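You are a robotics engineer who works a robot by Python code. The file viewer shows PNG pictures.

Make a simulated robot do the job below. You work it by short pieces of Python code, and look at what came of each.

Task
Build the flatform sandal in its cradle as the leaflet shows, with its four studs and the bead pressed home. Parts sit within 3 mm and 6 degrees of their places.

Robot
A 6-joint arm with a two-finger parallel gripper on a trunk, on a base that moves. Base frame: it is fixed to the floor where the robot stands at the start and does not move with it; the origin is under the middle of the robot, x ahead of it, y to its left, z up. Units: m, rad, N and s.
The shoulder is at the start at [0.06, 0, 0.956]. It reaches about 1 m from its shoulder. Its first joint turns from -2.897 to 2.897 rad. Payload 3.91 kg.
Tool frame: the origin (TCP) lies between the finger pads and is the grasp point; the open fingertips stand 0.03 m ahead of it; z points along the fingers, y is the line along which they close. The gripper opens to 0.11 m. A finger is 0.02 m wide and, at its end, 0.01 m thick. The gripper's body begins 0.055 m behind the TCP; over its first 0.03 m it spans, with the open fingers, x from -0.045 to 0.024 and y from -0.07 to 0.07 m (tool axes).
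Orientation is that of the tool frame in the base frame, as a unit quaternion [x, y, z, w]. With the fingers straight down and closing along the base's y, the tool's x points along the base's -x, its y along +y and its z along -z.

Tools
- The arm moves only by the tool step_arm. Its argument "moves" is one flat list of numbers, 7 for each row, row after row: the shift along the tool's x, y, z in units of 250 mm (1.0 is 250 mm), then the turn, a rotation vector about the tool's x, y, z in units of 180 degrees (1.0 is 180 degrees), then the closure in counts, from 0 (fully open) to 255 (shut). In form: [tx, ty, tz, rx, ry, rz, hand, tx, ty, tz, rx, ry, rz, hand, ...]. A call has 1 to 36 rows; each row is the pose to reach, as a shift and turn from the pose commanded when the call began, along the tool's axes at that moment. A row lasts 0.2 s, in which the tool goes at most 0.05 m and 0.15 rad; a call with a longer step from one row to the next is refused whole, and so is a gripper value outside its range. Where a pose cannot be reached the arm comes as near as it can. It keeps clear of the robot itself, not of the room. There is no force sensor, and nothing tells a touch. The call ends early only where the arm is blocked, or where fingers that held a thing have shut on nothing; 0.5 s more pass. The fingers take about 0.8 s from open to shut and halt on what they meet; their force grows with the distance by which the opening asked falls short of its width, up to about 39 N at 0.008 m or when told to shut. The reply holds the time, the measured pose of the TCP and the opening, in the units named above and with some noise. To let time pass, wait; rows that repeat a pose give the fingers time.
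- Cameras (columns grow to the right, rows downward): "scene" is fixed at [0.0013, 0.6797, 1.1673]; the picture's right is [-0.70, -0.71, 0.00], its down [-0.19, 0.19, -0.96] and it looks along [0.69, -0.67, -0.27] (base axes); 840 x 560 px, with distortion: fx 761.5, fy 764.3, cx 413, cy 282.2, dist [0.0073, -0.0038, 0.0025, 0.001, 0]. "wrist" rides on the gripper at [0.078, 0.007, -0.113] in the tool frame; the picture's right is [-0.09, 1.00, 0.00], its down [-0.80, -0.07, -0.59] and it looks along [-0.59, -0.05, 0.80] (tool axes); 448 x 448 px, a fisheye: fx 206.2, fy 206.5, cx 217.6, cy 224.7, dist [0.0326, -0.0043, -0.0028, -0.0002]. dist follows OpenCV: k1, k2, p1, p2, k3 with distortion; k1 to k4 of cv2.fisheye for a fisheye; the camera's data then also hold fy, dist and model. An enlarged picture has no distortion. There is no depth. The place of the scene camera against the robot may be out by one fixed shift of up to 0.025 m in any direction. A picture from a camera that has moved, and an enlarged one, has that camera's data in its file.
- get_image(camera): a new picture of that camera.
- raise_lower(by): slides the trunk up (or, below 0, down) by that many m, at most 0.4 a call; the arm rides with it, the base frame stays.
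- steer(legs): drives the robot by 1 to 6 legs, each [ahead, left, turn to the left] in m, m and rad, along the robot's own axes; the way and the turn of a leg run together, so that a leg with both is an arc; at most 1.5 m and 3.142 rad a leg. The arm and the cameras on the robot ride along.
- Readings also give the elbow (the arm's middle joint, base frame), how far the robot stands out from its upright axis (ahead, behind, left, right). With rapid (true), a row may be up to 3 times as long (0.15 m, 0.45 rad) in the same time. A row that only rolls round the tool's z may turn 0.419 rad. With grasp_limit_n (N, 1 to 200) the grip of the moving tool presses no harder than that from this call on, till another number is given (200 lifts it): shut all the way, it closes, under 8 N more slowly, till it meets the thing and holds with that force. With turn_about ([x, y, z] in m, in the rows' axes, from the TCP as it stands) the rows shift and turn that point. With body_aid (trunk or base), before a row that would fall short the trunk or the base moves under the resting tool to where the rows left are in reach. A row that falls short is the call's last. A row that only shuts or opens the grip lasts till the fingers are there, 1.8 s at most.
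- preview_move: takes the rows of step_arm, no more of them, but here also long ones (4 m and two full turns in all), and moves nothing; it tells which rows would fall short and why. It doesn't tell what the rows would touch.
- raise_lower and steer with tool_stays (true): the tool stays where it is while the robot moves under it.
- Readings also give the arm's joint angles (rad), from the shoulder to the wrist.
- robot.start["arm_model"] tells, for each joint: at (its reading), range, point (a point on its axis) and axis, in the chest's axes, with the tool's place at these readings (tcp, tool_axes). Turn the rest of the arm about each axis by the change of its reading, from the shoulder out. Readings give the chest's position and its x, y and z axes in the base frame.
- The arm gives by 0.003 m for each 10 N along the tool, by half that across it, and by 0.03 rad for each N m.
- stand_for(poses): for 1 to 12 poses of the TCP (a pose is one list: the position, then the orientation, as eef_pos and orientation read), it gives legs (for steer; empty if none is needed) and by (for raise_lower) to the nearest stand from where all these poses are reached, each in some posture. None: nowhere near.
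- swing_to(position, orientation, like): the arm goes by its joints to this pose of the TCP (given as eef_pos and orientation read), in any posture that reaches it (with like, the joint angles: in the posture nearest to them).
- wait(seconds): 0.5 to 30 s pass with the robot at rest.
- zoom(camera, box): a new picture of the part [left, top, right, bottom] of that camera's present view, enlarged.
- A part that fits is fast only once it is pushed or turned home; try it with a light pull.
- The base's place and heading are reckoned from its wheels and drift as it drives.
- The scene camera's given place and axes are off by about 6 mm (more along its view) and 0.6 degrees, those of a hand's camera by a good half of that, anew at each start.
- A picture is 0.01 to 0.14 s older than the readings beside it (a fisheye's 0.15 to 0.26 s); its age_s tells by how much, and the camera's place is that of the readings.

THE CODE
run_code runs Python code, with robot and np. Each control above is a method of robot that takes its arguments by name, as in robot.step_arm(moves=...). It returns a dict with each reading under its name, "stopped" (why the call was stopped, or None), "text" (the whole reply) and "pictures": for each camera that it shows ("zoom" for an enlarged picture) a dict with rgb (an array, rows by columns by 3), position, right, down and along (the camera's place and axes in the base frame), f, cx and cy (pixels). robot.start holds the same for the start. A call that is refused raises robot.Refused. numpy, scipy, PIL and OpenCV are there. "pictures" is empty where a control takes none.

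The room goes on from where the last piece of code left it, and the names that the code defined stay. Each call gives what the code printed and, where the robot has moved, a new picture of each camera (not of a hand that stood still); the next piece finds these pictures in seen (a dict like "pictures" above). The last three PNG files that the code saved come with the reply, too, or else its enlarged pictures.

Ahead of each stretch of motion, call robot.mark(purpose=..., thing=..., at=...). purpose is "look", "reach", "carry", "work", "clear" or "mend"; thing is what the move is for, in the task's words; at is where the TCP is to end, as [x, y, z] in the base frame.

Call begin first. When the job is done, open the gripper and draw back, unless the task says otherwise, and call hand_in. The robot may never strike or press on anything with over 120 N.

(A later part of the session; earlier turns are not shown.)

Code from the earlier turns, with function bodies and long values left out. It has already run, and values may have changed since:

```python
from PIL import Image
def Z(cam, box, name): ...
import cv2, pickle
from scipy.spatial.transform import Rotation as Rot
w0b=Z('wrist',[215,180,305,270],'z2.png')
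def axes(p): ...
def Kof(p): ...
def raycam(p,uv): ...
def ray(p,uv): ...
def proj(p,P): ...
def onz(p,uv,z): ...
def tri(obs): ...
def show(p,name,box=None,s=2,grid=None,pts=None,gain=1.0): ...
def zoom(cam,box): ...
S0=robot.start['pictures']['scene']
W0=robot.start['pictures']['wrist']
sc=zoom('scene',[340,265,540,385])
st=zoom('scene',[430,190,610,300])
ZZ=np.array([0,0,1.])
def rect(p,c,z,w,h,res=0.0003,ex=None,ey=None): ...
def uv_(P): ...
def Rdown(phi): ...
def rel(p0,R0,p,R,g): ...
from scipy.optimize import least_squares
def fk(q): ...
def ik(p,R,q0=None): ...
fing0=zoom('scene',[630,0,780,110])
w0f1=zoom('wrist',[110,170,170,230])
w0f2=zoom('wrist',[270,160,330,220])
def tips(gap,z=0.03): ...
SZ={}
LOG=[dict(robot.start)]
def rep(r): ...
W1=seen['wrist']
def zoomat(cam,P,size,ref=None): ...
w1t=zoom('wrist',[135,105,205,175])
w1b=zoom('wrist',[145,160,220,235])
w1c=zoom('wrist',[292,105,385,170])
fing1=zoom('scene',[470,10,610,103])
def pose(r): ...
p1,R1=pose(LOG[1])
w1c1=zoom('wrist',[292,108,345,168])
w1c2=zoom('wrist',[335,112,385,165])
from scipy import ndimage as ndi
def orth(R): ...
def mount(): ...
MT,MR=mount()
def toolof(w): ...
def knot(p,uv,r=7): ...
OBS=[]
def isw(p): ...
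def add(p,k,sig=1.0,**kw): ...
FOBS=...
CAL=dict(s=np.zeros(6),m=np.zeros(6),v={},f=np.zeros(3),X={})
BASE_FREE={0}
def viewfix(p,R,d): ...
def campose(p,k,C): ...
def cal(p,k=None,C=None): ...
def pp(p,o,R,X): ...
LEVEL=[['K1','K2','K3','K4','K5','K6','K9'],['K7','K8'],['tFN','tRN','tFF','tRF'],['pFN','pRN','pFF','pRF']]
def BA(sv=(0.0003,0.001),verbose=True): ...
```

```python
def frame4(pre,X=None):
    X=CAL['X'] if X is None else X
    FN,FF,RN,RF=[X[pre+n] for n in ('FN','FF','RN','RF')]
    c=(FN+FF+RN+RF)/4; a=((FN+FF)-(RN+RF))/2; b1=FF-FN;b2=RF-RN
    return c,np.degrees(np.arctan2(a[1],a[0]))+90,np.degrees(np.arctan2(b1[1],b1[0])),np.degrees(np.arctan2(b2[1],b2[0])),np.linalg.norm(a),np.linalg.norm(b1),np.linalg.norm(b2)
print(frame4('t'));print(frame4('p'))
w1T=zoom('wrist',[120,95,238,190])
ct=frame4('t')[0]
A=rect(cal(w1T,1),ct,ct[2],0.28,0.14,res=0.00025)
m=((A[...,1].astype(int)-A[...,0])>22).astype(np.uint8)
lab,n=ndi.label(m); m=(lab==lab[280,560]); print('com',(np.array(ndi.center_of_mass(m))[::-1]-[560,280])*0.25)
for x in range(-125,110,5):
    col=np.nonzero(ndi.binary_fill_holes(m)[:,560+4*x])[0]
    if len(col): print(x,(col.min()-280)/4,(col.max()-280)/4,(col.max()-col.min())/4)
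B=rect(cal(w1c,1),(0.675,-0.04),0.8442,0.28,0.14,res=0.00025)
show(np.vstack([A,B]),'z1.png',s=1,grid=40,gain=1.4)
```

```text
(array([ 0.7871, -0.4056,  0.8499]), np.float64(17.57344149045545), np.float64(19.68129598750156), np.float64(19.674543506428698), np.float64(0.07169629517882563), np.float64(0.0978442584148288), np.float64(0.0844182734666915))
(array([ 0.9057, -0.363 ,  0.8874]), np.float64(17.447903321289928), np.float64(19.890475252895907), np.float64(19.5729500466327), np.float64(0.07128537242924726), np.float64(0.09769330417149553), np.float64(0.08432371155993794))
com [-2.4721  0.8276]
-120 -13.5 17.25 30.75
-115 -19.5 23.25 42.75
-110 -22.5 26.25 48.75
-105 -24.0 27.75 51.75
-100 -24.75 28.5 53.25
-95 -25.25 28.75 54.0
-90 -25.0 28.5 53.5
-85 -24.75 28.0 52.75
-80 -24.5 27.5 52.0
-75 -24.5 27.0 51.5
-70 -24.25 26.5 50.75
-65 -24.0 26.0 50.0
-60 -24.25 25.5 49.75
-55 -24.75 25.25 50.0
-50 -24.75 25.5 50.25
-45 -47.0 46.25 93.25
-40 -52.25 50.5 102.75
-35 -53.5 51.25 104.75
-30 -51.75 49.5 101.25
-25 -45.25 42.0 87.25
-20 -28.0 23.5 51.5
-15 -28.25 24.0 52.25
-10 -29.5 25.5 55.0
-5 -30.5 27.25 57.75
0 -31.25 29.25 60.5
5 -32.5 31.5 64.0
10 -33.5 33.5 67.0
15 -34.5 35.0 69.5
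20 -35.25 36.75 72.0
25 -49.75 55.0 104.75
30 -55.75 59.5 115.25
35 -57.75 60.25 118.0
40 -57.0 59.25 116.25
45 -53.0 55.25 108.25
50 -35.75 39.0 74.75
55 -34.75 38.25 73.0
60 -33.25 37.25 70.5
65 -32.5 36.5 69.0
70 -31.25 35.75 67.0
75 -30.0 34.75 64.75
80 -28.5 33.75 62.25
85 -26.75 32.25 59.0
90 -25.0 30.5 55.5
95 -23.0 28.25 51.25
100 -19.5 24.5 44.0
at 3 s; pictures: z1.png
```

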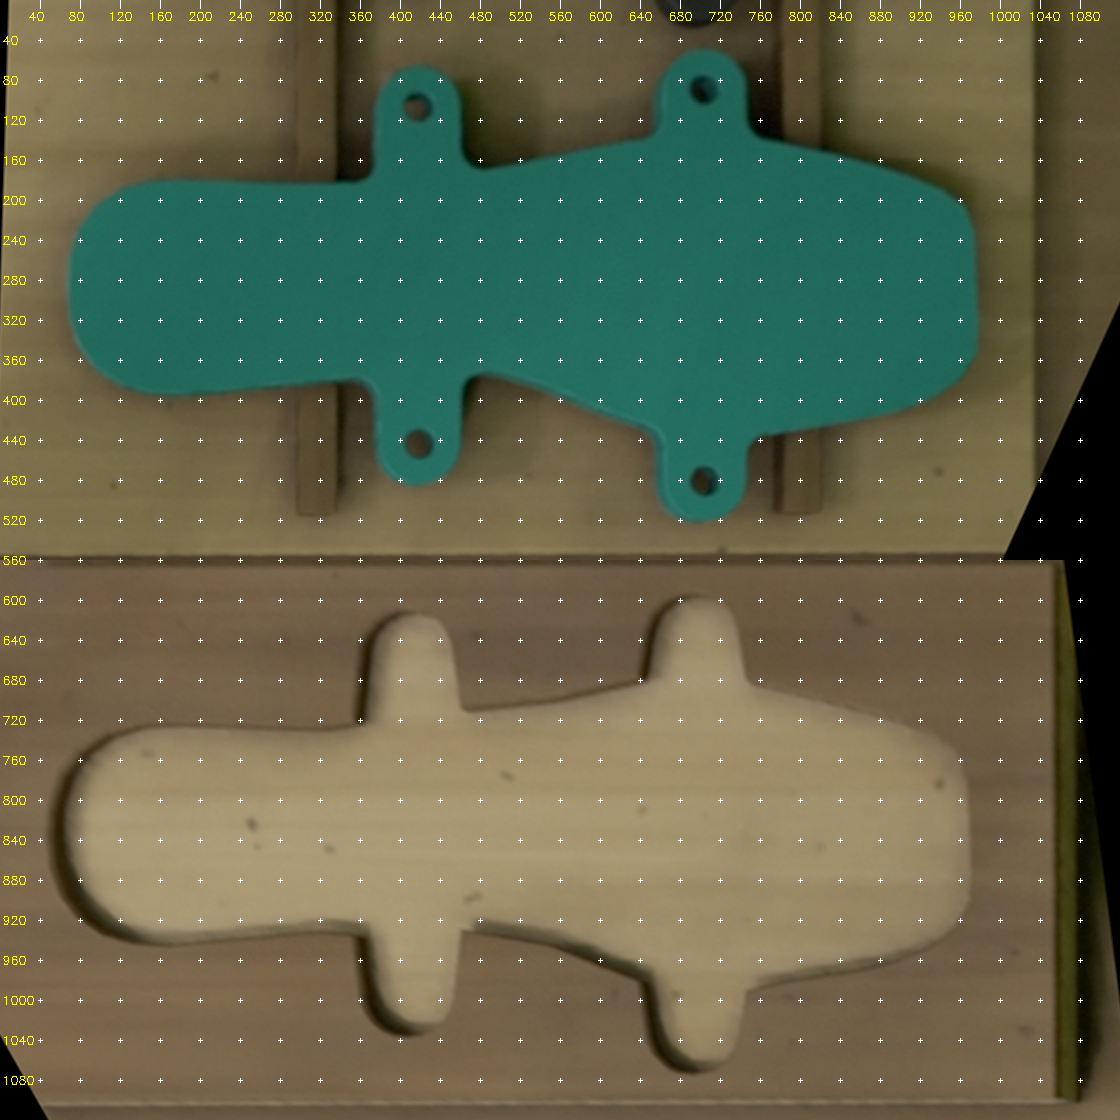

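```python
from scipy.spatial.transform import Slerp
CMD=dict(p=toolof(W1)[0],R=toolof(W1)[1],g=0.0)
def cnt(gap): return float(np.clip((0.11-gap)/0.11*255,0,255))
def plan(wps,R=None,g=None,v=0.04,w=0.13,acc=0.014,rc=0.04,rspan=(0,1),gspan=(0,1),hold=0,v0=None,v1=None):
    P=[CMD['p']]+[np.array(x,float) for x in wps]
    R=CMD['R'] if R is None else R; g=CMD['g'] if g is None else g
    pts=[P[0]]
    for i in range(1,len(P)-1):
        a,b=P[i-1]-P[i],P[i+1]-P[i]; la,lb=np.linalg.norm(a),np.linalg.norm(b)
        ra,rb=min(rc,la/2),min(rc,lb/2)
        for t in np.linspace(0,1,15): pts.append(P[i]+(1-t)**2*a/la*ra+t*t*b/lb*rb)
    pts.append(P[-1]); pts=np.array(pts)
    s=np.r_[0,np.cumsum(np.linalg.norm(np.diff(pts,axis=0),axis=1)+1e-9)]; L=s[-1]
    rv=Rot.from_matrix(CMD['R'].T@R).as_rotvec(); ang=np.linalg.norm(rv)
    u=np.linspace(0,1,801); um=(u[1:]+u[:-1])/2
    def ramp(x,sp): return np.clip((x-sp[0])/(sp[1]-sp[0]),0,1)
    ds=np.maximum(L*np.diff(u),ang*np.diff(ramp(u,rspan))*v/w); S=np.cumsum(ds)-ds/2; St=ds.sum()
    vel=np.minimum(v,np.minimum(np.sqrt(2*(v0 or acc)*S),np.sqrt(2*(v1 or acc)*(St-S))))
    T=np.r_[0,np.cumsum(ds/vel)]; n=max(1,int(np.ceil(T[-1])))
    rows=[]
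    for t in np.arange(1,n+1)/n*T[-1]:
        x=np.interp(t,T,u); p=[np.interp(x*L,s,pts[:,j]) for j in range(3)]
        rows.append((np.array(p),CMD['R']@Rot.from_rotvec(rv*ramp(x,rspan)).as_matrix(),CMD['g']+(g-CMD['g'])*ramp(x,gspan)))
    return rows+[rows[-1]]*hold
def flat(rows): return [float(x) for p,R,g in rows for x in rel(CMD['p'],CMD['R'],p,R,g)]
def run(rows,**kw):
    global K,W
    r=robot.step_arm(moves=flat(rows),**kw)
    CMD.update(p=rows[-1][0],R=rows[-1][1],g=rows[-1][2])
    rep(r); K=len(LOG)-1
    W=r['pictures'].get('wrist') or robot.get_image(camera='wrist')['pictures']['wrist']; LOG[-1]['W']=W; LOG[-1]['cmd']=dict(CMD)
    p,R=toolof(W)
    print(len(rows),'rows; tool',p,'err mm',np.round((p-CMD['p'])*1000,2),'mrad',np.round(Rot.from_matrix(R@CMD['R'].T).as_rotvec()*1000,1))
    if r['stopped']: print(r['text'])
    return r
def mark(purpose,thing,at): robot.mark(purpose=purpose,thing=thing,at=[float(x) for x in at])
TH=np.radians(19.7); U=np.array([np.cos(TH),np.sin(TH),0]); V=np.array([-np.sin(TH),np.cos(TH),0])
Rs=Rdown(TH-np.pi/2)
cb=frame4('p')[0]; gb=cb+0.010*V+0.0012*U; gb[2]=0.935
rows=plan([gb+0.06*ZZ,gb],Rs,cnt(0.08),rspan=(0,0.9))
mark('reach','black outsole with the four pins',gb)
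r=run(rows)
```

```text
# 2 stopped None t 7.2 pos [0.9042, -0.3523, 0.9355] q [0.817, -0.576, -0.001, 0.001] gap 0.08 joints [0.351, 0.66, 0.0, 1.309, 0.002, 1.175, -1.927] base [0.3095, -0.3052, 0.341] chest [0.3119, -0.3011, 0.9568]
16 rows; tool [ 0.904  -0.3533  0.9352] err mm [ 0.5  -0.07  0.24] mrad [1.4 5.1 1.4]
at 7 s; pictures: scene, wrist
```

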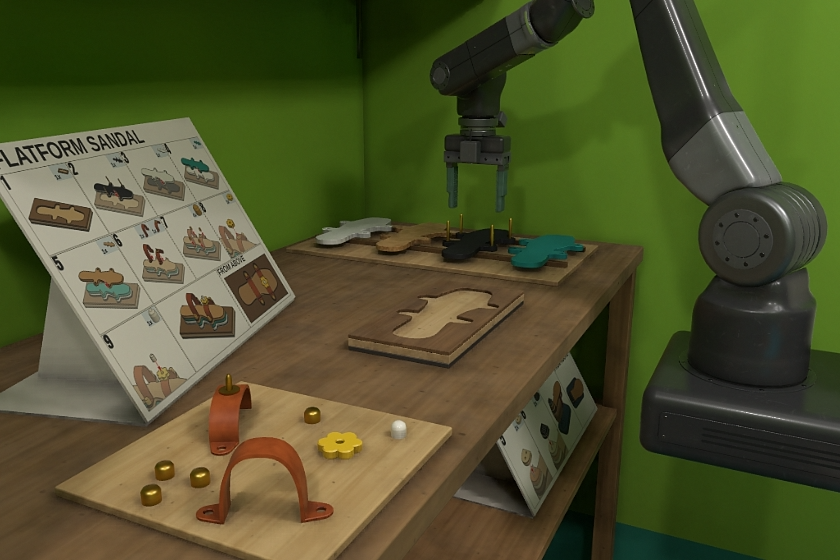

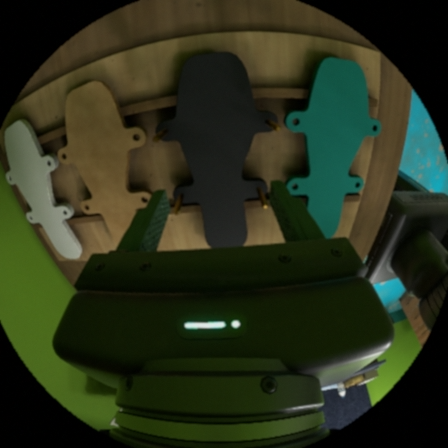

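```python
def tiles(cam,pts,name,size=None,half=50,s=3,gain=1.6,cols=4):
    ref=cal(W,K) if cam=='wrist' else cal(S0); out={};ims=[]
    for n,X in pts.items():
        p=zoomat(cam,X,size or (40 if cam=='wrist' else 140),ref); out[n]=p
        q=proj(cal(p,K),X)[0]; l,t=int(round(q[0]/10)*10)-half,int(round(q[1]/10)*10)-half
        M=np.array([[s,0,(-l+.5)*s-.5],[0,s,(-t+.5)*s-.5]],float)
        c=cv2.warpAffine(p['rgb'],M,(int(2*half*s),int(2*half*s)),flags=cv2.INTER_CUBIC)
        c=np.clip(255*(c/255.)**(1/gain),0,255).astype(np.uint8).copy()
        Q=((q-[l,t]+.5)*s-.5); cv2.circle(c,(int(Q[0]*16),int(Q[1]*16)),24,(255,0,255),-1,cv2.LINE_AA,4)
        i=len(ims); p['_tile']=(l,t,s,(i%cols)*c.shape[1],(i//cols)*c.shape[0])
        cv2.putText(c,'%s dot(%.0f,%.0f)'%(n,Q[0]+p['_tile'][3],Q[1]+p['_tile'][4]),(4,14),0,.5,(255,255,0),1); c[0]=255;c[:,0]=255; ims.append(c)
    while len(ims)%cols: ims.append(ims[0]*0)
    Image.fromarray(np.vstack([np.hstack(ims[i:i+cols]) for i in range(0,len(ims),cols)])).save(name)
    return out
def tuv(p,xy):
    l,t,s,ox,oy=p['_tile']; return np.array([(xy[0]-ox+.5)/s-.5+l,(xy[1]-oy+.5)/s-.5+t])
def tadd(T,k,sig=1.0,**kw):
    for n,xy in kw.items(): add(T[n],k if isw(T[n]) else None,sig,**{n:tuv(T[n],xy)})
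MT,MR=mount(); X=CAL['X']
d=(frame4('p')[0]-frame4('t')[0])*[1,1,0]
pts={n:X[n] for n in ['pFF','pFN','pRF','pRN','tFF','tFN','tRF','tRN']}
for n in ('FF','FN','RF','RN'): pts['c'+n]=X['t'+n]+2*d
T2=tiles('wrist',pts,'z1.png',half=75,s=2,gain=1.8)
pt,Rt=toolof(W)
ps={n:pts[n] for n in ['cFF','cFN','cRF','cRN']}
for n in ('FF','FN','RF','RN'): ps['w'+n]=X['t'+n]+3*d
ps['fL']=pt+Rt@[-0.01,-0.0407,0.03]; ps['fR']=pt+Rt@[-0.01,0.0407,0.03]; ps['tRN']=X['tRN']; ps['tFN']=X['tFN']
T2s=tiles('scene',ps,'z2.png',half=38,s=4)
```

```text
at 7 s; pictures: z1.png, z2.png
```

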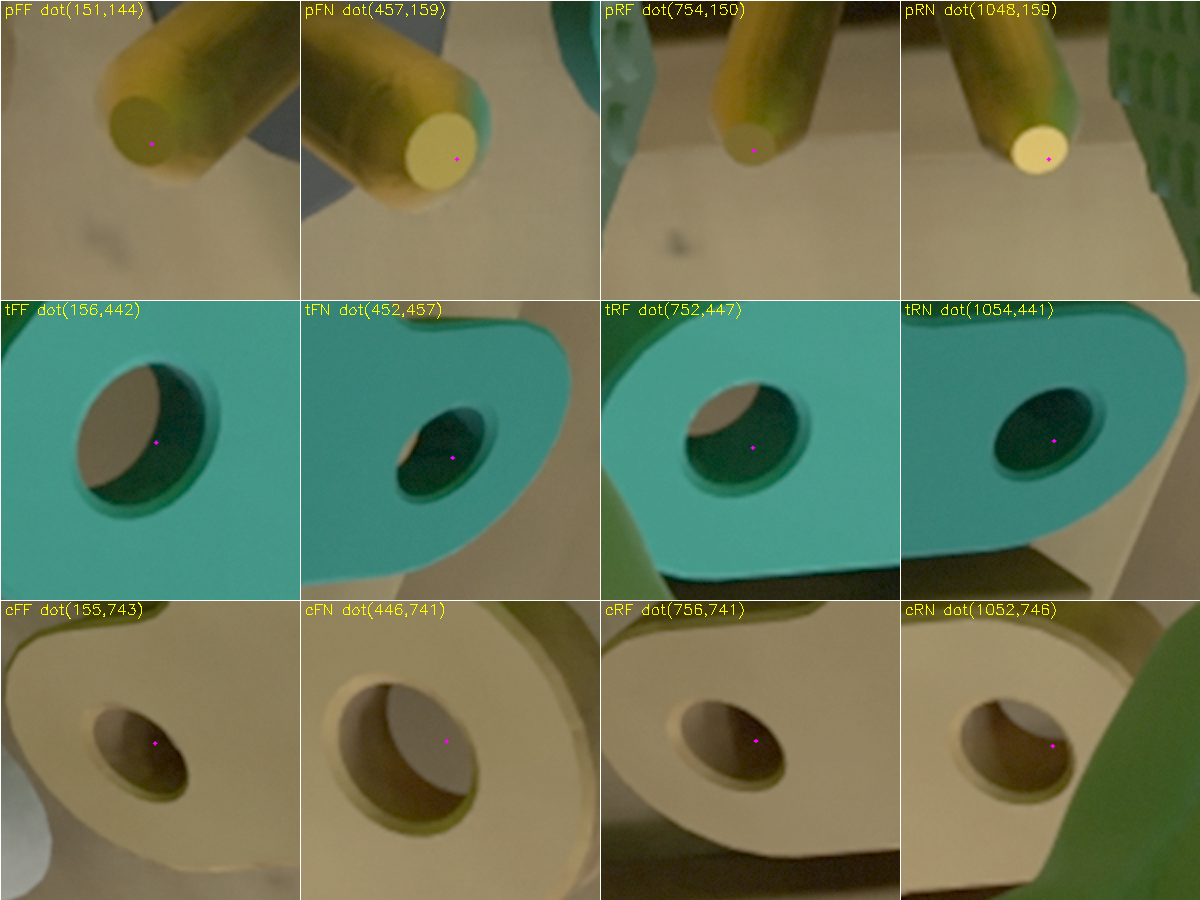

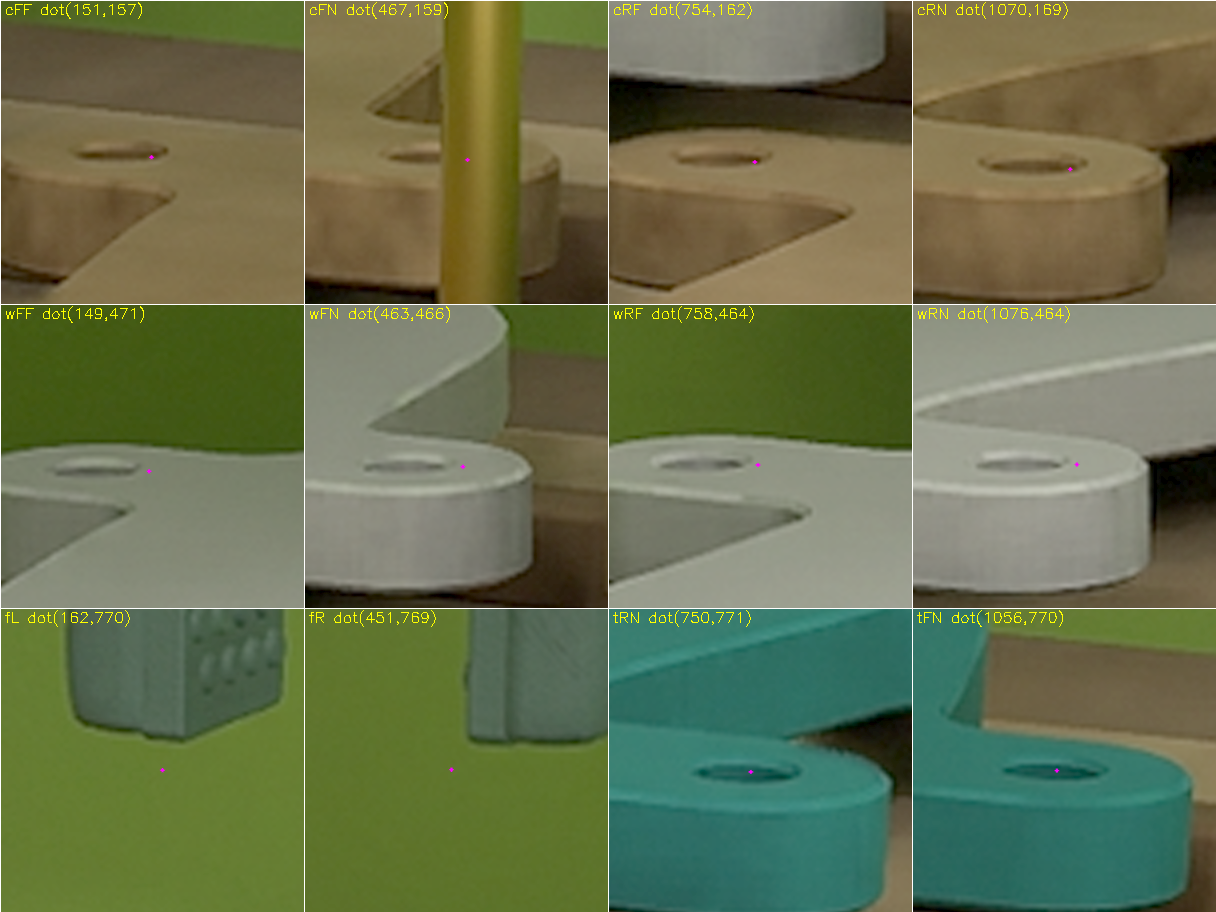

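```python
tadd(T2,2,1.2,pFF=(141,131),pFN=(441,151),pRF=(750,145),pRN=(1039,150),tFF=(146,440),tFN=(446,454),tRF=(746,439),tRN=(1048,434),cFF=(135,753),cFN=(402,755),cRF=(727,745),cRN=(1012,750))
add(w1b,1,1.0,cFN=(188,370.5))
tadd(T2s,None,0.8,cFF=(119,149),cRF=(722,156),cRN=(1032,162),wFF=(94,466),wFN=(409,463),wRF=(703,461),wRN=(1023,461),tRN=(749,770),tFN=(1056,769))
FOBS+=[(T2s['fL'],tuv(T2s['fL'],(185,741)),-1,-1,0.08,W,2),(T2s['fL'],tuv(T2s['fL'],(282,701)),1,-1,0.08,W,2),(T2s['fR'],tuv(T2s['fR'],(467,742)),-1,1,0.08,W,2)]
LEVEL.append(['cFF','cFN','cRF','cRN'])
BA()
for n in 'tpc': print(frame4(n))
print(MT,MR)
```

```text
cost 15.987930329462316 n 204 96
s [ 4.92    0.0107 -8.1086  3.6591  4.8907  4.8557] +- [2.36 2.72 1.34 1.26 0.84 1.77]
m [-0.1802  2.4897  1.9407  7.3928 -3.3734  1.3783] +- [0.26 0.31 0.45 1.41 1.41 1.32]
f [-0.2517  0.5841 -0.0036] +- [0.09 0.15 0.3 ]
view 0 [-0.65  1.    0.05 -0.01 -0.16 -3.29]
view 1 [-0.07  0.24 -0.14  0.48  0.65  0.94]
view 2 [ 0.07 -0.25  0.09 -0.04 -0.74 -0.31]
K1 [0.6521 0.0397 0.8375] +- [0.83 1.   0.73]
K2 [0.6527 0.0191 0.8375] +- [0.79 0.94 0.73]
K3 [ 0.6532 -0.0192  0.8375] +- [0.74 0.87 0.72]
K4 [ 0.6854 -0.0172  0.8375] +- [0.71 0.84 0.72]
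K5 [ 0.6887 -0.0524  0.8375] +- [0.66 0.78 0.72]
K6 [ 0.7202 -0.1211  0.8375] +- [0.55 0.64 0.71]
K7 [ 0.7519 -0.0907  0.8425] +- [0.58 0.67 0.67]
K8 [ 0.6687 -0.1646  0.8425] +- [0.54 0.6  0.67]
K9 [0.6601 0.0708 0.8375] +- [0.87 1.06 0.74]
cFF [ 1.0849 -0.3358  0.8482] +- [0.66 0.55 0.59]
cFN [ 0.9923 -0.3691  0.8482] +- [0.47 0.44 0.6 ]
cRF [ 1.0569 -0.2696  0.8482] +- [0.61 0.54 0.59]
cRN [ 0.9772 -0.2983  0.8482] +- [0.46 0.44 0.58]
pFF [ 0.9635 -0.3801  0.8856] +- [0.42 0.4  0.52]
pFN [ 0.8711 -0.4134  0.8857] +- [0.36 0.36 0.52]
pRF [ 0.9354 -0.314   0.8857] +- [0.39 0.4  0.52]
pRN [ 0.8557 -0.3426  0.8857] +- [0.34 0.36 0.52]
tFF [ 0.8444 -0.423   0.8482] +- [0.37 0.39 0.55]
tFN [ 0.752  -0.4563  0.8483] +- [0.43 0.46 0.55]
tRF [ 0.8163 -0.3569  0.8483] +- [0.35 0.37 0.55]
tRN [ 0.7366 -0.3855  0.8483] +- [0.4  0.42 0.55]
finger res [-0.4  0.   0.9 -0.9  0.2  0.7 -0.   1.1 -0.4  0.6  0.3 -0.4  1.3 -0.4
  0.2 -0.5  0.6 -1.4 -1.2  1.3 -0.5  1.  -1.5  1.2]
(array([ 0.7873, -0.4054,  0.8483]), np.float64(17.619666178838827), np.float64(19.8167016255569), np.float64(19.750045559206477), np.float64(0.07181003131056235), np.float64(0.09818625931687132), np.float64(0.08468901936678835))
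(array([ 0.9064, -0.3625,  0.8857]), np.float64(17.6020688124717), np.float64(19.81395037731027), np.float64(19.78783512608734), np.float64(0.07183353723652199), np.float64(0.0982488612531894), np.float64(0.08465157036109142))
(array([ 1.0278, -0.3182,  0.8482]), np.float64(17.486577674417703), np.float64(19.81926749019691), np.float64(19.796780723399007), np.float64(0.07185518443056953), np.float64(0.098400110109363), np.float64(0.08469623621559706))
[ 0.0787  0.007  -0.1127] [[-0.0881 -0.8004 -0.5929]
 [ 0.9961 -0.0706 -0.0527]
 [ 0.0003 -0.5953  0.8035]]
at 7 s; pictures: none, as the robot has not moved
```

```python
def resync():
    p,R=toolof(W); CMD.update(p=p,R=R)
resync()
TH=np.radians(19.8); U=np.array([np.cos(TH),np.sin(TH),0]); V=np.array([-np.sin(TH),np.cos(TH),0]); Rs=Rdown(TH-np.pi/2)
cb=frame4('p')[0]; gb=cb+0.0105*V+0.0012*U; gb[2]=0.8732
mark('reach','black outsole with the four pins',gb)
r=run(plan([gb],Rs,cnt(0.072),v=0.025,acc=0.008))
a=zoomat('scene',gb-0.02*ZZ,140,cal(S0)); show(a,'z1.png',s=1.5,gain=1.8)
a=zoom('wrist',[130,110,310,260]); show(a,'z2.png',s=2,gain=2)
```

```text
# 3 stopped None t 8.7 pos [0.9047, -0.3532, 0.8733] q [0.818, -0.576, -0.001, 0.002] gap 0.0739 joints [0.347, 0.742, 0.0, 1.368, -0.002, 1.03, -1.923] base [0.3095, -0.3052, 0.341] chest [0.3121, -0.3011, 0.9568]
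6 rows; tool [ 0.9047 -0.3521  0.8731] err mm [ 0.69  0.17 -0.12] mrad [-1.7  1.7 -3.4]
at 9 s; pictures: scene, wrist, z1.png, z2.png
```

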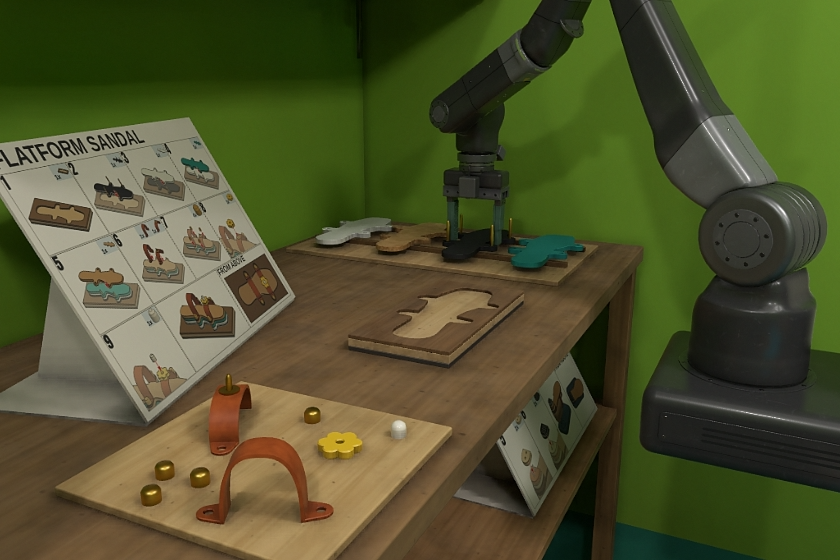

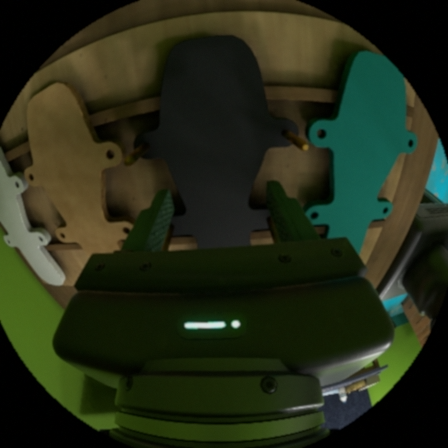

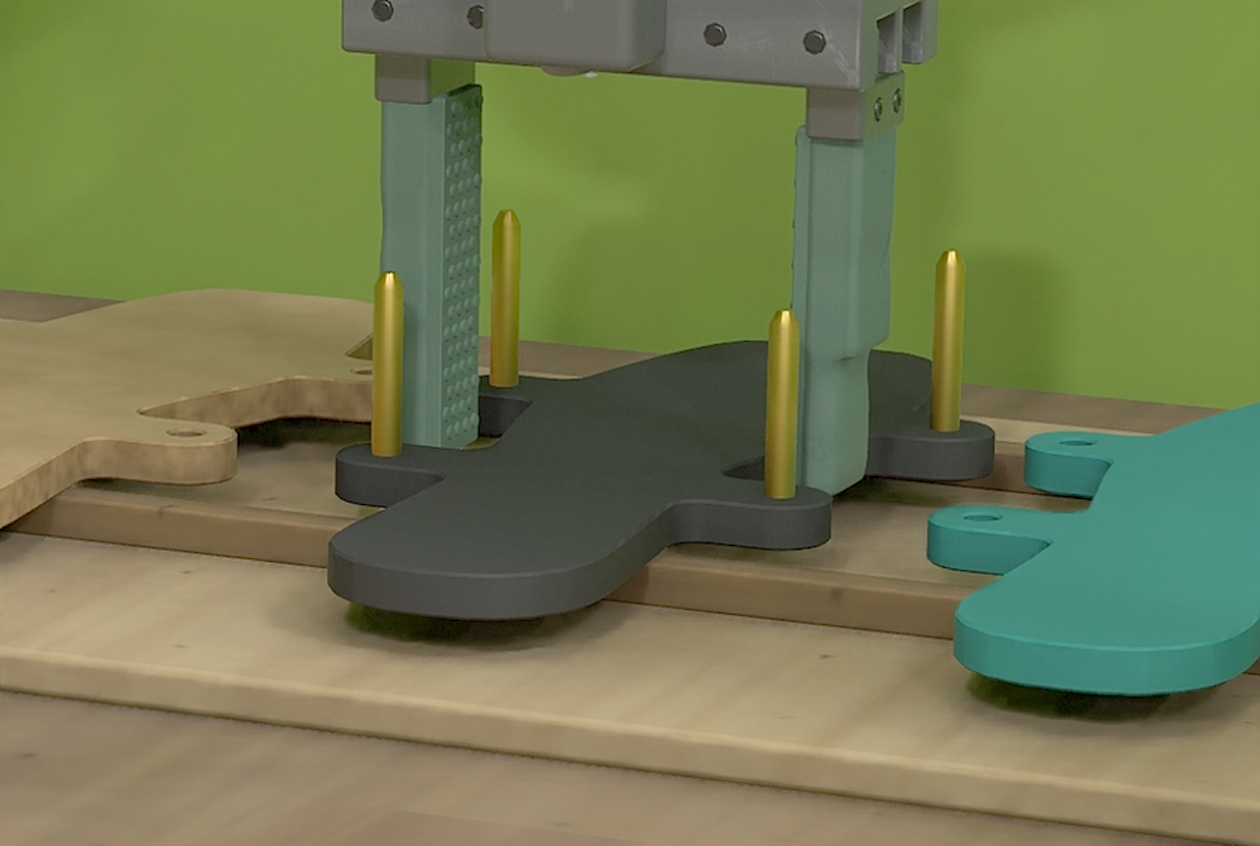

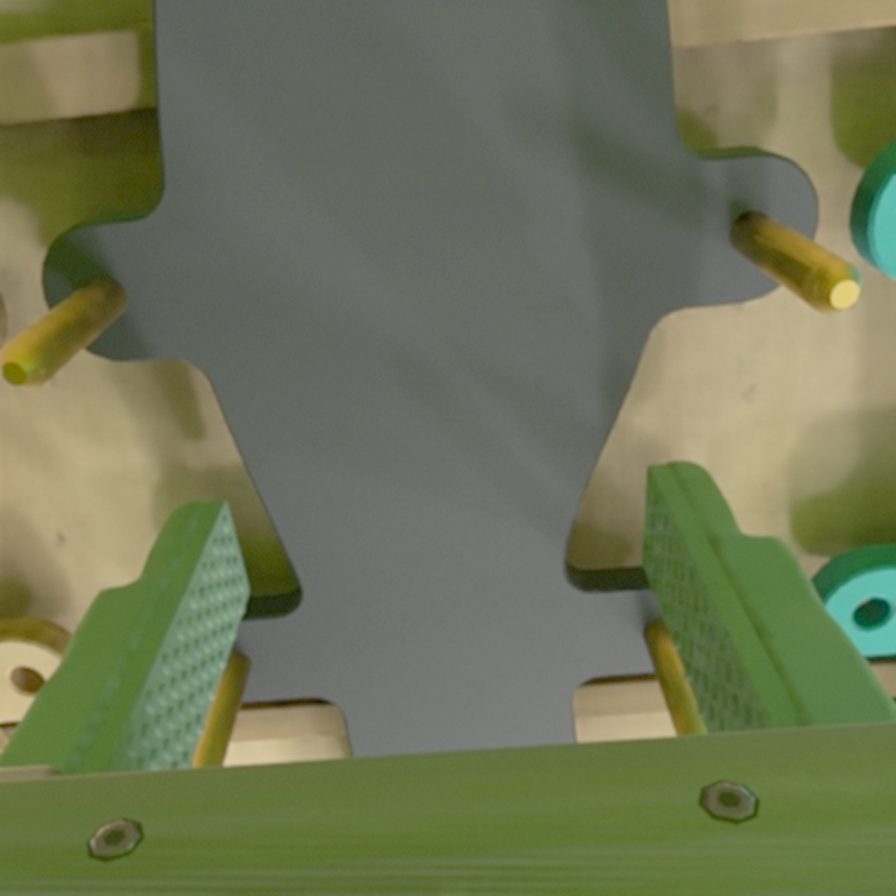

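```python
X=CAL['X']
T3=tiles('wrist',{n:X[n] for n in ['pFF','pFN','tFF','tRF','tFN','cFN','cFF','cRF']},'z1.png',half=75,s=2,gain=1.8)
mark('reach','black outsole with the four pins',gb)
r=run([(CMD['p'],CMD['R'],255.)],grasp_limit_n=20)
T4=tiles('wrist',{n:X[n] for n in ['pFF','pFN','tFF','cFN']},'z2.png',half=75,s=2,gain=1.8)
T4s=tiles('scene',{n:X[n] for n in ['pFF','pFN','pRF','pRN']},'z3.png',half=38,s=4)
```

```text
# 4 stopped None t 10.3 pos [0.9043, -0.3523, 0.8736] q [0.818, -0.575, 0.003, -0.004] gap 0.059 joints [0.349, 0.738, 0.0, 1.375, 0.002, 1.018, -1.927] base [0.3095, -0.3052, 0.341] chest [0.3119, -0.3011, 0.9568]
1 rows; tool [ 0.9057 -0.3515  0.8744] err mm [1.71 0.74 1.19] mrad [ 1.  -8.5 -1.7]
at 10 s; pictures: scene, wrist, z1.png, z2.png, z3.png
```

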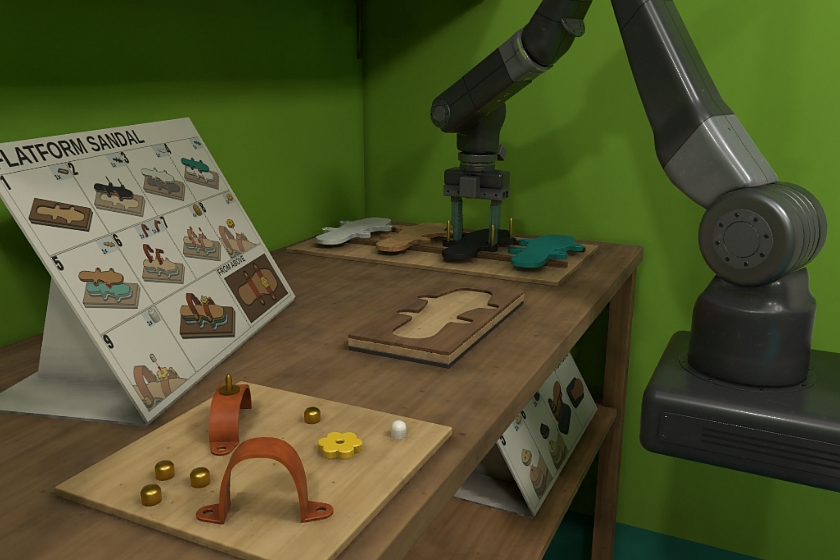

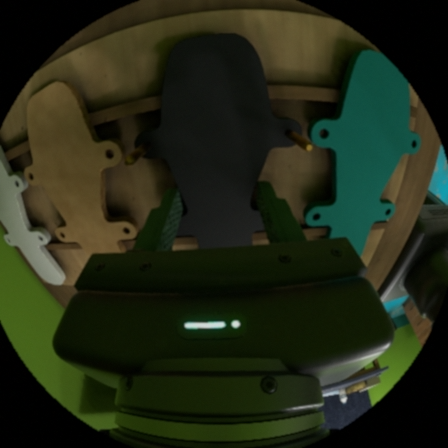

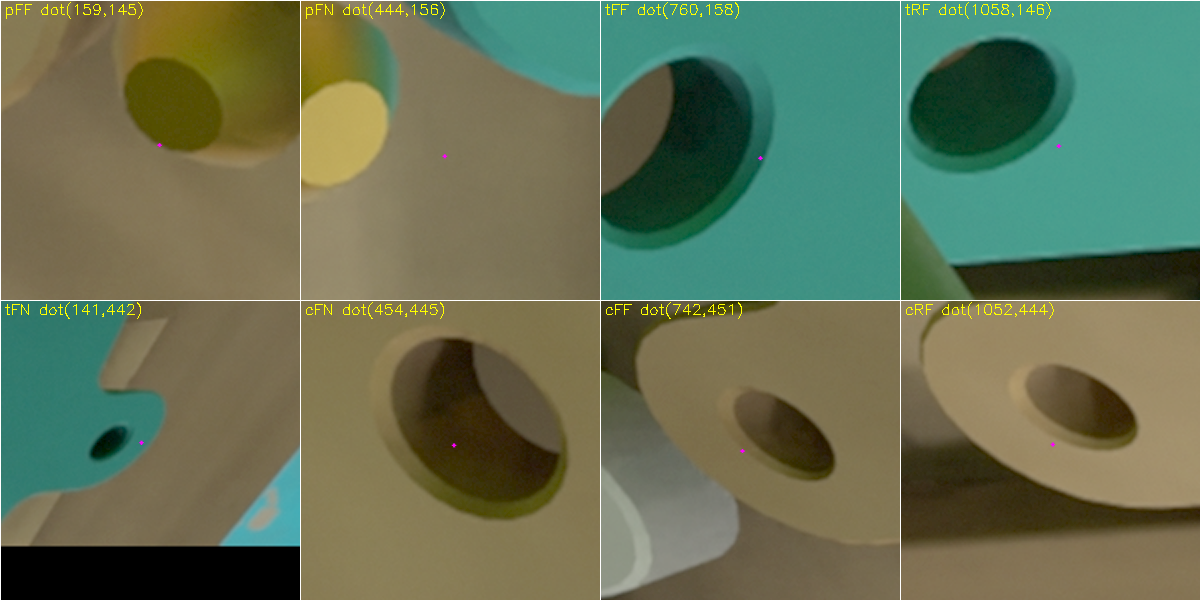

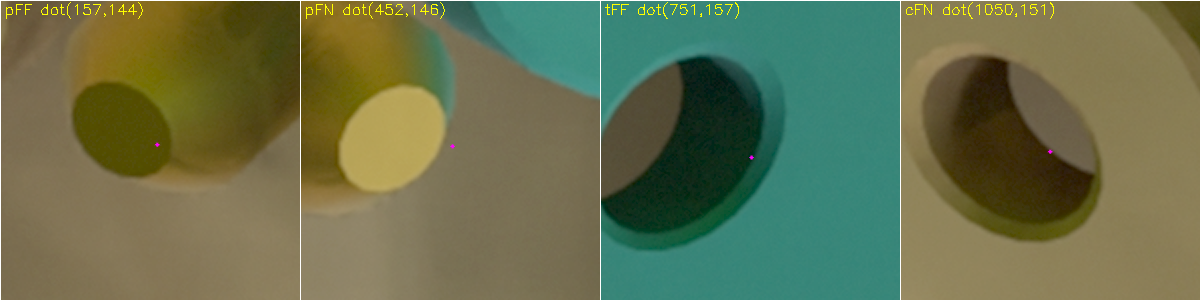

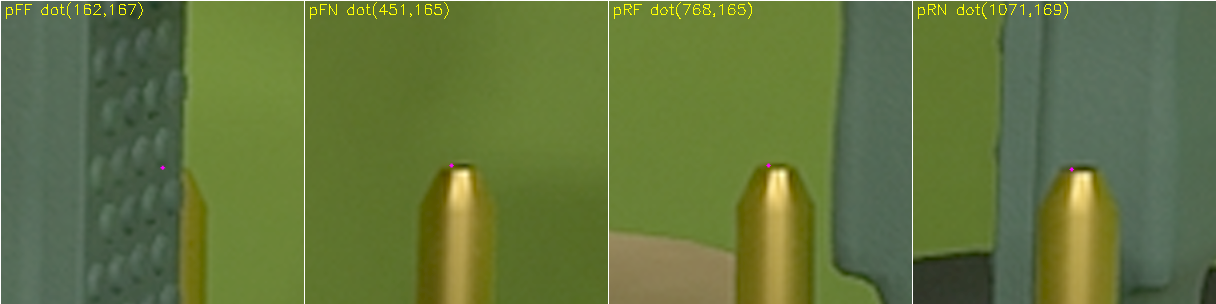

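```python
tadd(T3,3,1.5,pFF=(173,104),pFN=(336,134),tFF=(668,147),tRF=(989,103),cFN=(470,423),cFF=(777,433),cRF=(1073,407)); tadd(T3,3,1.0,tFN=(111,442))
tadd(T4,4,1.5,tFF=(679,146),cFN=(1002,141))
MT,MR=mount(); print(MT)
BA(sv=(0.0008,0.003))
for n in 'tpc': print(frame4(n))
def toolcal(k):
    w=LOG[k]['W']; o,R=viewfix(w['position'],axes(w),CAL['v'].get(k,np.zeros(6))); R=R@MR.T; return o-R@MT,R
def fkw(r):
    a,b=fk(r['joint angles']); C=orth(np.array(r['chest axes']).T); return np.array(r['chest position'])+C@a,C@b
def cmpk(k):
    p,R=toolcal(k)
    for nm,(a,b) in dict(cam=toolof(LOG[k]['W']),read=pose(LOG[k]),fk=fkw(LOG[k])).items():
        print(k,nm,np.round((a-p)*1000,2),np.round(Rot.from_matrix(b@R.T).as_rotvec()*1000,1))
    print('   true',p,np.round(R[:,2]*1000,1))
for k in range(1,5): cmpk(k)
```

```text
[ 0.0784  0.0067 -0.1129]
cost 22.654567386288623 n 236 108
s [-0.7569  6.7061 -7.9975  4.276   3.9222  5.1483] +- [3.47 3.88 1.63 1.38 1.13 2.28]
m [ 0.1884  2.1793  0.7927  6.2112 -3.3518  1.7272] +- [0.36 0.41 0.58 2.19 1.98 1.38]
f [-0.1912  0.9408  0.0023] +- [0.09 0.19 0.3 ]
view 0 [-3.17  1.85 -0.06 -0.05 -0.27 -3.17]
view 1 [-0.1   0.33 -0.06 -0.08  0.47  1.16]
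view 2 [ 0.98  0.01 -1.02 -0.31 -3.14 -1.02]
view 3 [-0.05 -0.29  2.91 -0.57 -0.88  0.72]
view 4 [-0.75 -0.06 -0.42 -0.48  1.91 -0.11]
K1 [0.6515 0.0423 0.8356] +- [1.21 1.46 0.92]
K2 [0.6521 0.0216 0.8356] +- [1.17 1.39 0.91]
K3 [ 0.6526 -0.0171  0.8356] +- [1.1  1.28 0.91]
K4 [ 0.685  -0.015   0.8356] +- [1.05 1.25 0.91]
K5 [ 0.6883 -0.0505  0.8356] +- [0.99 1.15 0.9 ]
K6 [ 0.72   -0.1196  0.8356] +- [0.84 0.94 0.89]
K7 [ 0.7519 -0.0889  0.8406] +- [0.86 0.99 0.86]
K8 [ 0.6682 -0.1633  0.8406] +- [0.87 0.89 0.85]
K9 [0.6596 0.0736 0.8356] +- [1.25 1.55 0.92]
cFF [ 1.0875 -0.3358  0.8465] +- [0.95 0.69 0.8 ]
cFN [ 0.9941 -0.3693  0.8465] +- [0.7  0.56 0.81]
cRF [ 1.0593 -0.269   0.8465] +- [0.88 0.7  0.8 ]
cRN [ 0.9789 -0.2979  0.8465] +- [0.69 0.58 0.79]
pFF [ 0.965  -0.3804  0.884 ] +- [0.63 0.54 0.71]
pFN [ 0.8718 -0.4138  0.8841] +- [0.55 0.52 0.71]
pRF [ 0.9367 -0.3137  0.8841] +- [0.6  0.54 0.71]
pRN [ 0.8565 -0.3426  0.8841] +- [0.54 0.5  0.71]
tFF [ 0.8452 -0.4235  0.8463] +- [0.55 0.55 0.77]
tFN [ 0.7521 -0.4569  0.8463] +- [0.65 0.66 0.78]
tRF [ 0.8168 -0.3569  0.8463] +- [0.55 0.52 0.77]
tRN [ 0.7366 -0.3857  0.8463] +- [0.65 0.59 0.77]
finger res [-0.3  0.3  1.1 -0.8  0.1  0.1  0.   0.5 -0.4  0.5  0.3 -0.5  1.1 -0.4
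 -0.  -0.5  0.6 -1.  -1.   0.8 -0.3  0.5 -0.9  1. ]
(array([ 0.7876, -0.4058,  0.8463]), np.float64(17.654274360666335), np.float64(19.753700115610513), np.float64(19.745081372161973), np.float64(0.0723490874001631), np.float64(0.098925233422443), np.float64(0.08520487620797565))
(array([ 0.9075, -0.3626,  0.8841]), np.float64(17.549769283029406), np.float64(19.747365268663195), np.float64(19.787622344886472), np.float64(0.0723548219591657), np.float64(0.09898015002250701), np.float64(0.0852842668951888))
(array([ 1.0299, -0.318 ,  0.8465]), np.float64(17.42380958957972), np.float64(19.742968836579806), np.float64(19.739455715016458), np.float64(0.07240847103571534), np.float64(0.09924224260803823), np.float64(0.08545091809888435))
1 cam [ 0.18 -0.4   0.1 ] [ 0.1 -0.5 -1.2]
1 read [ 0.29 -0.49  0.5 ] [-0.4 -0.4 -1.2]
1 fk [-0.21 -1.09 -0.32] [-0.3  0.3 -0.3]
   true [ 0.7482 -0.3148  1.1594] [   -2.4     0.  -1000. ]
2 cam [-1.41 -0.    1.11] [0.3 3.1 1. ]
2 read [-0.96  1.02  1.4 ] [-1.3  1.3 -1.4]
2 fk [-1.87  0.79  1.79] [ 1.1  2.  -1.2]
   true [ 0.9052 -0.3533  0.9341] [   -1.4     0.8 -1000. ]
3 cam [ 0.01  0.37 -2.85] [ 0.6  0.9 -0.7]
3 read [ 0.29 -0.37 -2.52] [-0.1  2.9  0.2]
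3 fk [ 0.6   1.7  -1.53] [ 0.3 -1.3  1.1]
   true [ 0.9044 -0.3528  0.8758] [   -1.1    -2.  -1000. ]
4 cam [0.96 0.12 0.41] [ 0.5 -1.9  0.1]
4 read [-0.18 -0.3  -0.26] [ 2.2 -3.2  1. ]
4 fk [-0.16  0.55  0.5 ] [ 0.7 -3.2  0.2]
   true [ 0.9045 -0.352   0.8739] [    6.3     0.8 -1000. ]
at 10 s; pictures: none, as the robot has not moved
```

```python
def settle(t=0.5,quiet=False):
    global K,W
    r=robot.wait(seconds=t)
    if quiet: LOG.append(dict(r))
    else: rep(r)
    K=len(LOG)-1; W=robot.get_image(camera='wrist')['pictures']['wrist']; LOG[-1]['W']=W; LOG[-1]['cmd']=dict(CMD)
    p,R=toolof(W)
    print(K,'settled tool',p,'err mm',np.round((p-CMD['p'])*1000,2),'mrad',np.round(Rot.from_matrix(R@CMD['R'].T).as_rotvec()*1000,1),'gap',r['finger_gap'])
settle(); X=CAL['X']
T5=tiles('wrist',{n:X[n] for n in ['pFF','pFN','tFF','cFN','tRF','cRF','cRN','cFF']},'z1.png',half=75,s=2,gain=1.8)
for n in ['pFF','pFN','tFF','cFN']: print(n,T4[n]['f'],T4[n]['cx'],T4[n]['cy'],T5[n]['f'],T5[n]['cx'],T5[n]['cy'])
```

```text
# 5 stopped None t 10.8 pos [0.9043, -0.3523, 0.8736] q [0.818, -0.575, 0.003, -0.004] gap 0.059 joints [0.349, 0.737, 0.0, 1.375, 0.002, 1.018, -1.927] base [0.3095, -0.3052, 0.341] chest [0.312, -0.301, 0.9568]
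5 settled tool [ 0.9054 -0.3519  0.8743] err mm [1.42 0.33 1.06] mrad [ 1.1 -8.2 -1.1] gap 0.059
pFF 1671.2 1032.8 773.8 1671.2 1044.1 784.1
pFN 1601.3 -624.8 898.3 1633.7 -602.2 917.4
tFF 1392.7 -673.9 954.6 1417.1 -661.2 971.8
cFN 1530.5 1131.6 834.0 1524.1 1138.2 832.9
at 11 s; pictures: scene, wrist, z1.png
```

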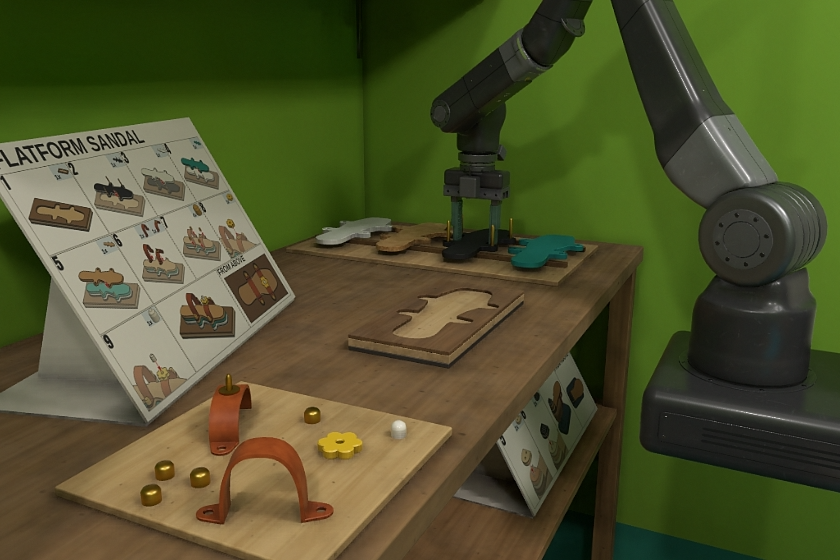

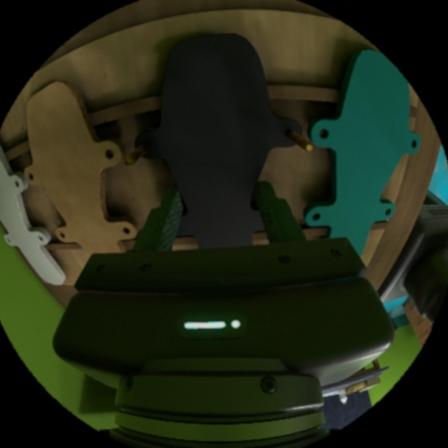

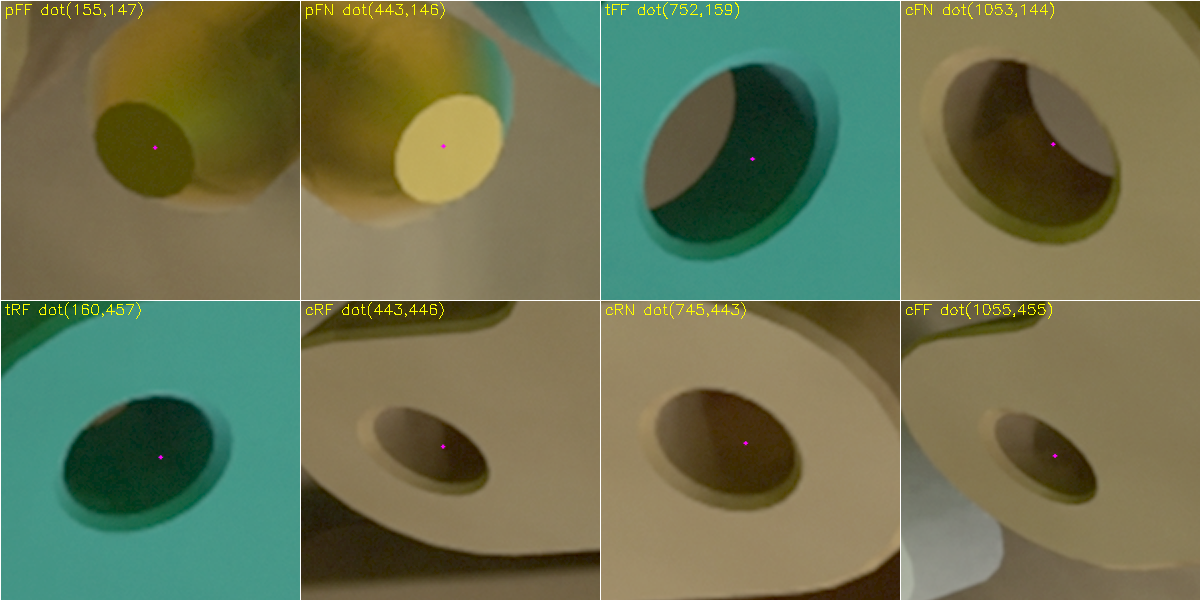

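```python
tadd(T5,5,1.2,tFF=(738,153),cFN=(1020,144),tRF=(143,461),cRF=(422,448),cRN=(720,446),cFF=(1037,455))
import inspect
SV={0:np.r_[0.015,0.015,0.0005,0.0015,0.0015,0.02],3:np.r_[0.001,0.001,0.005,0.004,0.004,0.004],2:np.r_[0.0007,0.0007,0.0015,0.003,0.003,0.003]}
def BA(sv=(0.0005,0.0015),verbose=True,pts=True):
    names=sorted({o[0] for o in OBS}); ks=sorted({o[4] for o in OBS if o[4] is not None}|{o[6] for o in FOBS})
    names=[n for n in names if len({o[4] for o in OBS if o[0]==n})>1]
    X0=[CAL['X'][n] if n in CAL['X'] else tri([(cal(o[1],o[4]),o[2]) for o in OBS if o[0]==n])[0] for n in names]
    x0=np.r_[CAL['s'],CAL['m'],CAL['f'],np.ravel([CAL['v'].get(k,np.zeros(6)) for k in ks]),np.ravel(X0)]
    def un(x):
        return dict(s=x[:6],m=x[6:12],f=x[12:15],v={k:x[15+6*i:21+6*i] for i,k in enumerate(ks)},X=dict(zip(names,x[15+6*len(ks):].reshape(-1,3))))
    ob=[o for o in OBS if o[0] in names]
    def f(x):
        C=un(x); r=[]; cache={}
        def cp(p,k):
            key=(isw(p),k if isw(p) else None)
            if key not in cache: cache[key]=campose(p,k,C)
            return cache[key]
        for n,p,uv,s,k in ob: r.append((pp(p,*cp(p,k),C['X'][n])-uv)/s)
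        for p,uv,sx,sy,gap,w,k in FOBS:
            key=('t',k)
            if key not in cache:
                o,R=viewfix(w['position'],w['_R'] if '_R' in w else w.setdefault('_R',axes(w)),C['v'][k]); R=R@MR.T; cache[key]=(o-R@MT,R)
            o,R=cache[key]
            X=o+R@np.array([sx*(0.01+C['f'][0]),sy*(gap/2+C['f'][1]),0.03+C['f'][2]])
            r.append((pp(p,*cp(p,k),X)-uv)/1.5)
        r+=[C['s']/np.r_[[0.02]*3,[0.01]*3],C['m']/np.r_[[0.003]*3,[0.006]*3],(C['f']-[0,0.0005,0])/[0.0003,0.0004,0.0003]]
        for k in ks: r.append(C['v'][k]/SV.get(k,np.r_[[sv[0]]*3,[sv[1]]*3]))
        for g in LEVEL:
            z=np.array([C['X'][n][2] for n in g if n in C['X']])
            if len(z)>1: r.append((z-z.mean())/0.00015)
        return np.concatenate(r)
    s=least_squares(f,x0,x_scale=0.001,loss='soft_l1',f_scale=2.0,max_nfev=15); CAL.update(un(s.x))
    sd=un(np.sqrt(np.diag(np.linalg.inv(s.jac.T@s.jac))))
    if verbose:
        print('cost',s.cost,'n',len(s.fun),len(s.x))
        for n in 'smf': print(n,np.round(CAL[n]*1000,2),'+-',np.round(sd[n]*1000,2))
        for k in ks[-6:]: print('view',k,np.round(CAL['v'][k]*1000,2))
        for n in names:
            if pts is True or (pts and n[0] in pts): print(n,CAL['X'][n],'+-',np.round(sd['X'][n]*1000,2))
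    for i,o in enumerate(ob):
        if np.abs(s.fun[2*i:2*i+2]).max()>2: print('res',o[0],o[4],s.fun[2*i:2*i+2]*o[3])
    j=2*len(ob); print('finger res',np.round(s.fun[j:j+2*len(FOBS)]*1.5,1)[-12:])
BA(pts='K')
for n in 'tpc': print(frame4(n))
ct=frame4('t')[0]
A=rect(cal(w1T,1),ct,ct[2],0.28,0.14,res=0.0002)
gr=A[...,1].astype(float)-A[...,0]; m=ndi.gaussian_filter(gr,1)>(np.median(gr[300:400,500:900])-14)/2
lab,n=ndi.label(m); m=ndi.binary_fill_holes(lab==lab[350,700])
c=max(cv2.findContours(m.astype(np.uint8),cv2.RETR_EXTERNAL,cv2.CHAIN_APPROX_NONE)[0],key=len)[:,0,:]
OUT=(c[::10]-[700,350])*0.0002   # x toward toe (-V), y toward robot (-U)
def outline(c,z,th=None):
    th=TH if th is None else th; R=Rdown(th-np.pi/2)
    return np.array([c[0],c[1],z])+OUT@R[:,:2].T
zt=CAL['X']['K7'][2]
cc=np.array([0.6765,-0.0355,zt])
ims=[rect(cal(p,k),cc,zt,0.25,0.13,res=0.0002) for p,k in ((w1c,1),(sc,None))]
o=OUT/0.0002+[625,325]
show(np.vstack(ims),'z1.png',s=1,gain=1.4,pts=np.vstack([o,o+[0,ims[0].shape[0]]]))
```

```text
cost 20.826844014357427 n 254 114
s [ 0.46  5.42 -7.87  4.66  3.44  5.25] +- [2.55 2.85 1.46 1.29 0.94 1.91]
m [ 0.28  2.05  0.96  5.56 -3.76  1.35] +- [0.29 0.34 0.45 1.61 1.59 1.34]
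f [-0.2   0.87 -0.  ] +- [0.09 0.15 0.3 ]
view 0 [-2.38  1.86 -0.03  0.13 -0.37 -3.88]
view 1 [0.2  0.29 0.03 0.18 0.07 0.92]
view 2 [ 1.54  0.03 -0.56 -0.67 -3.13 -0.95]
view 3 [ 0.52 -0.19  3.49 -1.46 -1.    0.87]
view 4 [-0.39 -0.15  0.11 -0.21  0.62  0.07]
view 5 [-0.56 -0.11 -0.07  0.15 -0.27 -0.11]
K1 [0.6524 0.0417 0.836 ] +- [0.91 1.05 0.71]
K2 [0.653 0.021 0.836] +- [0.88 1.   0.7 ]
K3 [ 0.6535 -0.0175  0.836 ] +- [0.82 0.92 0.7 ]
K4 [ 0.6858 -0.0154  0.836 ] +- [0.79 0.89 0.7 ]
K5 [ 0.6891 -0.0509  0.836 ] +- [0.74 0.82 0.69]
K6 [ 0.7207 -0.1199  0.836 ] +- [0.62 0.68 0.68]
K7 [ 0.7526 -0.0893  0.8411] +- [0.65 0.7  0.65]
K8 [ 0.669  -0.1636  0.8411] +- [0.61 0.65 0.64]
K9 [0.6605 0.073  0.836 ] +- [0.96 1.11 0.71]
finger res [ 1.4 -0.3  0.3 -0.4  0.8 -1.  -1.   0.8 -0.3  0.5 -1.   0.8]
(array([ 0.7883, -0.4057,  0.8467]), np.float64(17.640462147062024), np.float64(19.7263419187502), np.float64(19.766131415663367), np.float64(0.07232473495953913), np.float64(0.09881371249956972), np.float64(0.0851539805579534))
(array([ 0.908 , -0.3626,  0.8846]), np.float64(17.561351277139792), np.float64(19.75897674438121), np.float64(19.79808023497901), np.float64(0.07227867934138602), np.float64(0.0988857114317427), np.float64(0.08520151999475008))
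(array([ 1.0303, -0.318 ,  0.8471]), np.float64(17.412350701619744), np.float64(19.7532792115378), np.float64(19.750478414854914), np.float64(0.07231460117565464), np.float64(0.09909243893297609), np.float64(0.08534391520831279))
at 11 s; pictures: z1.png
```

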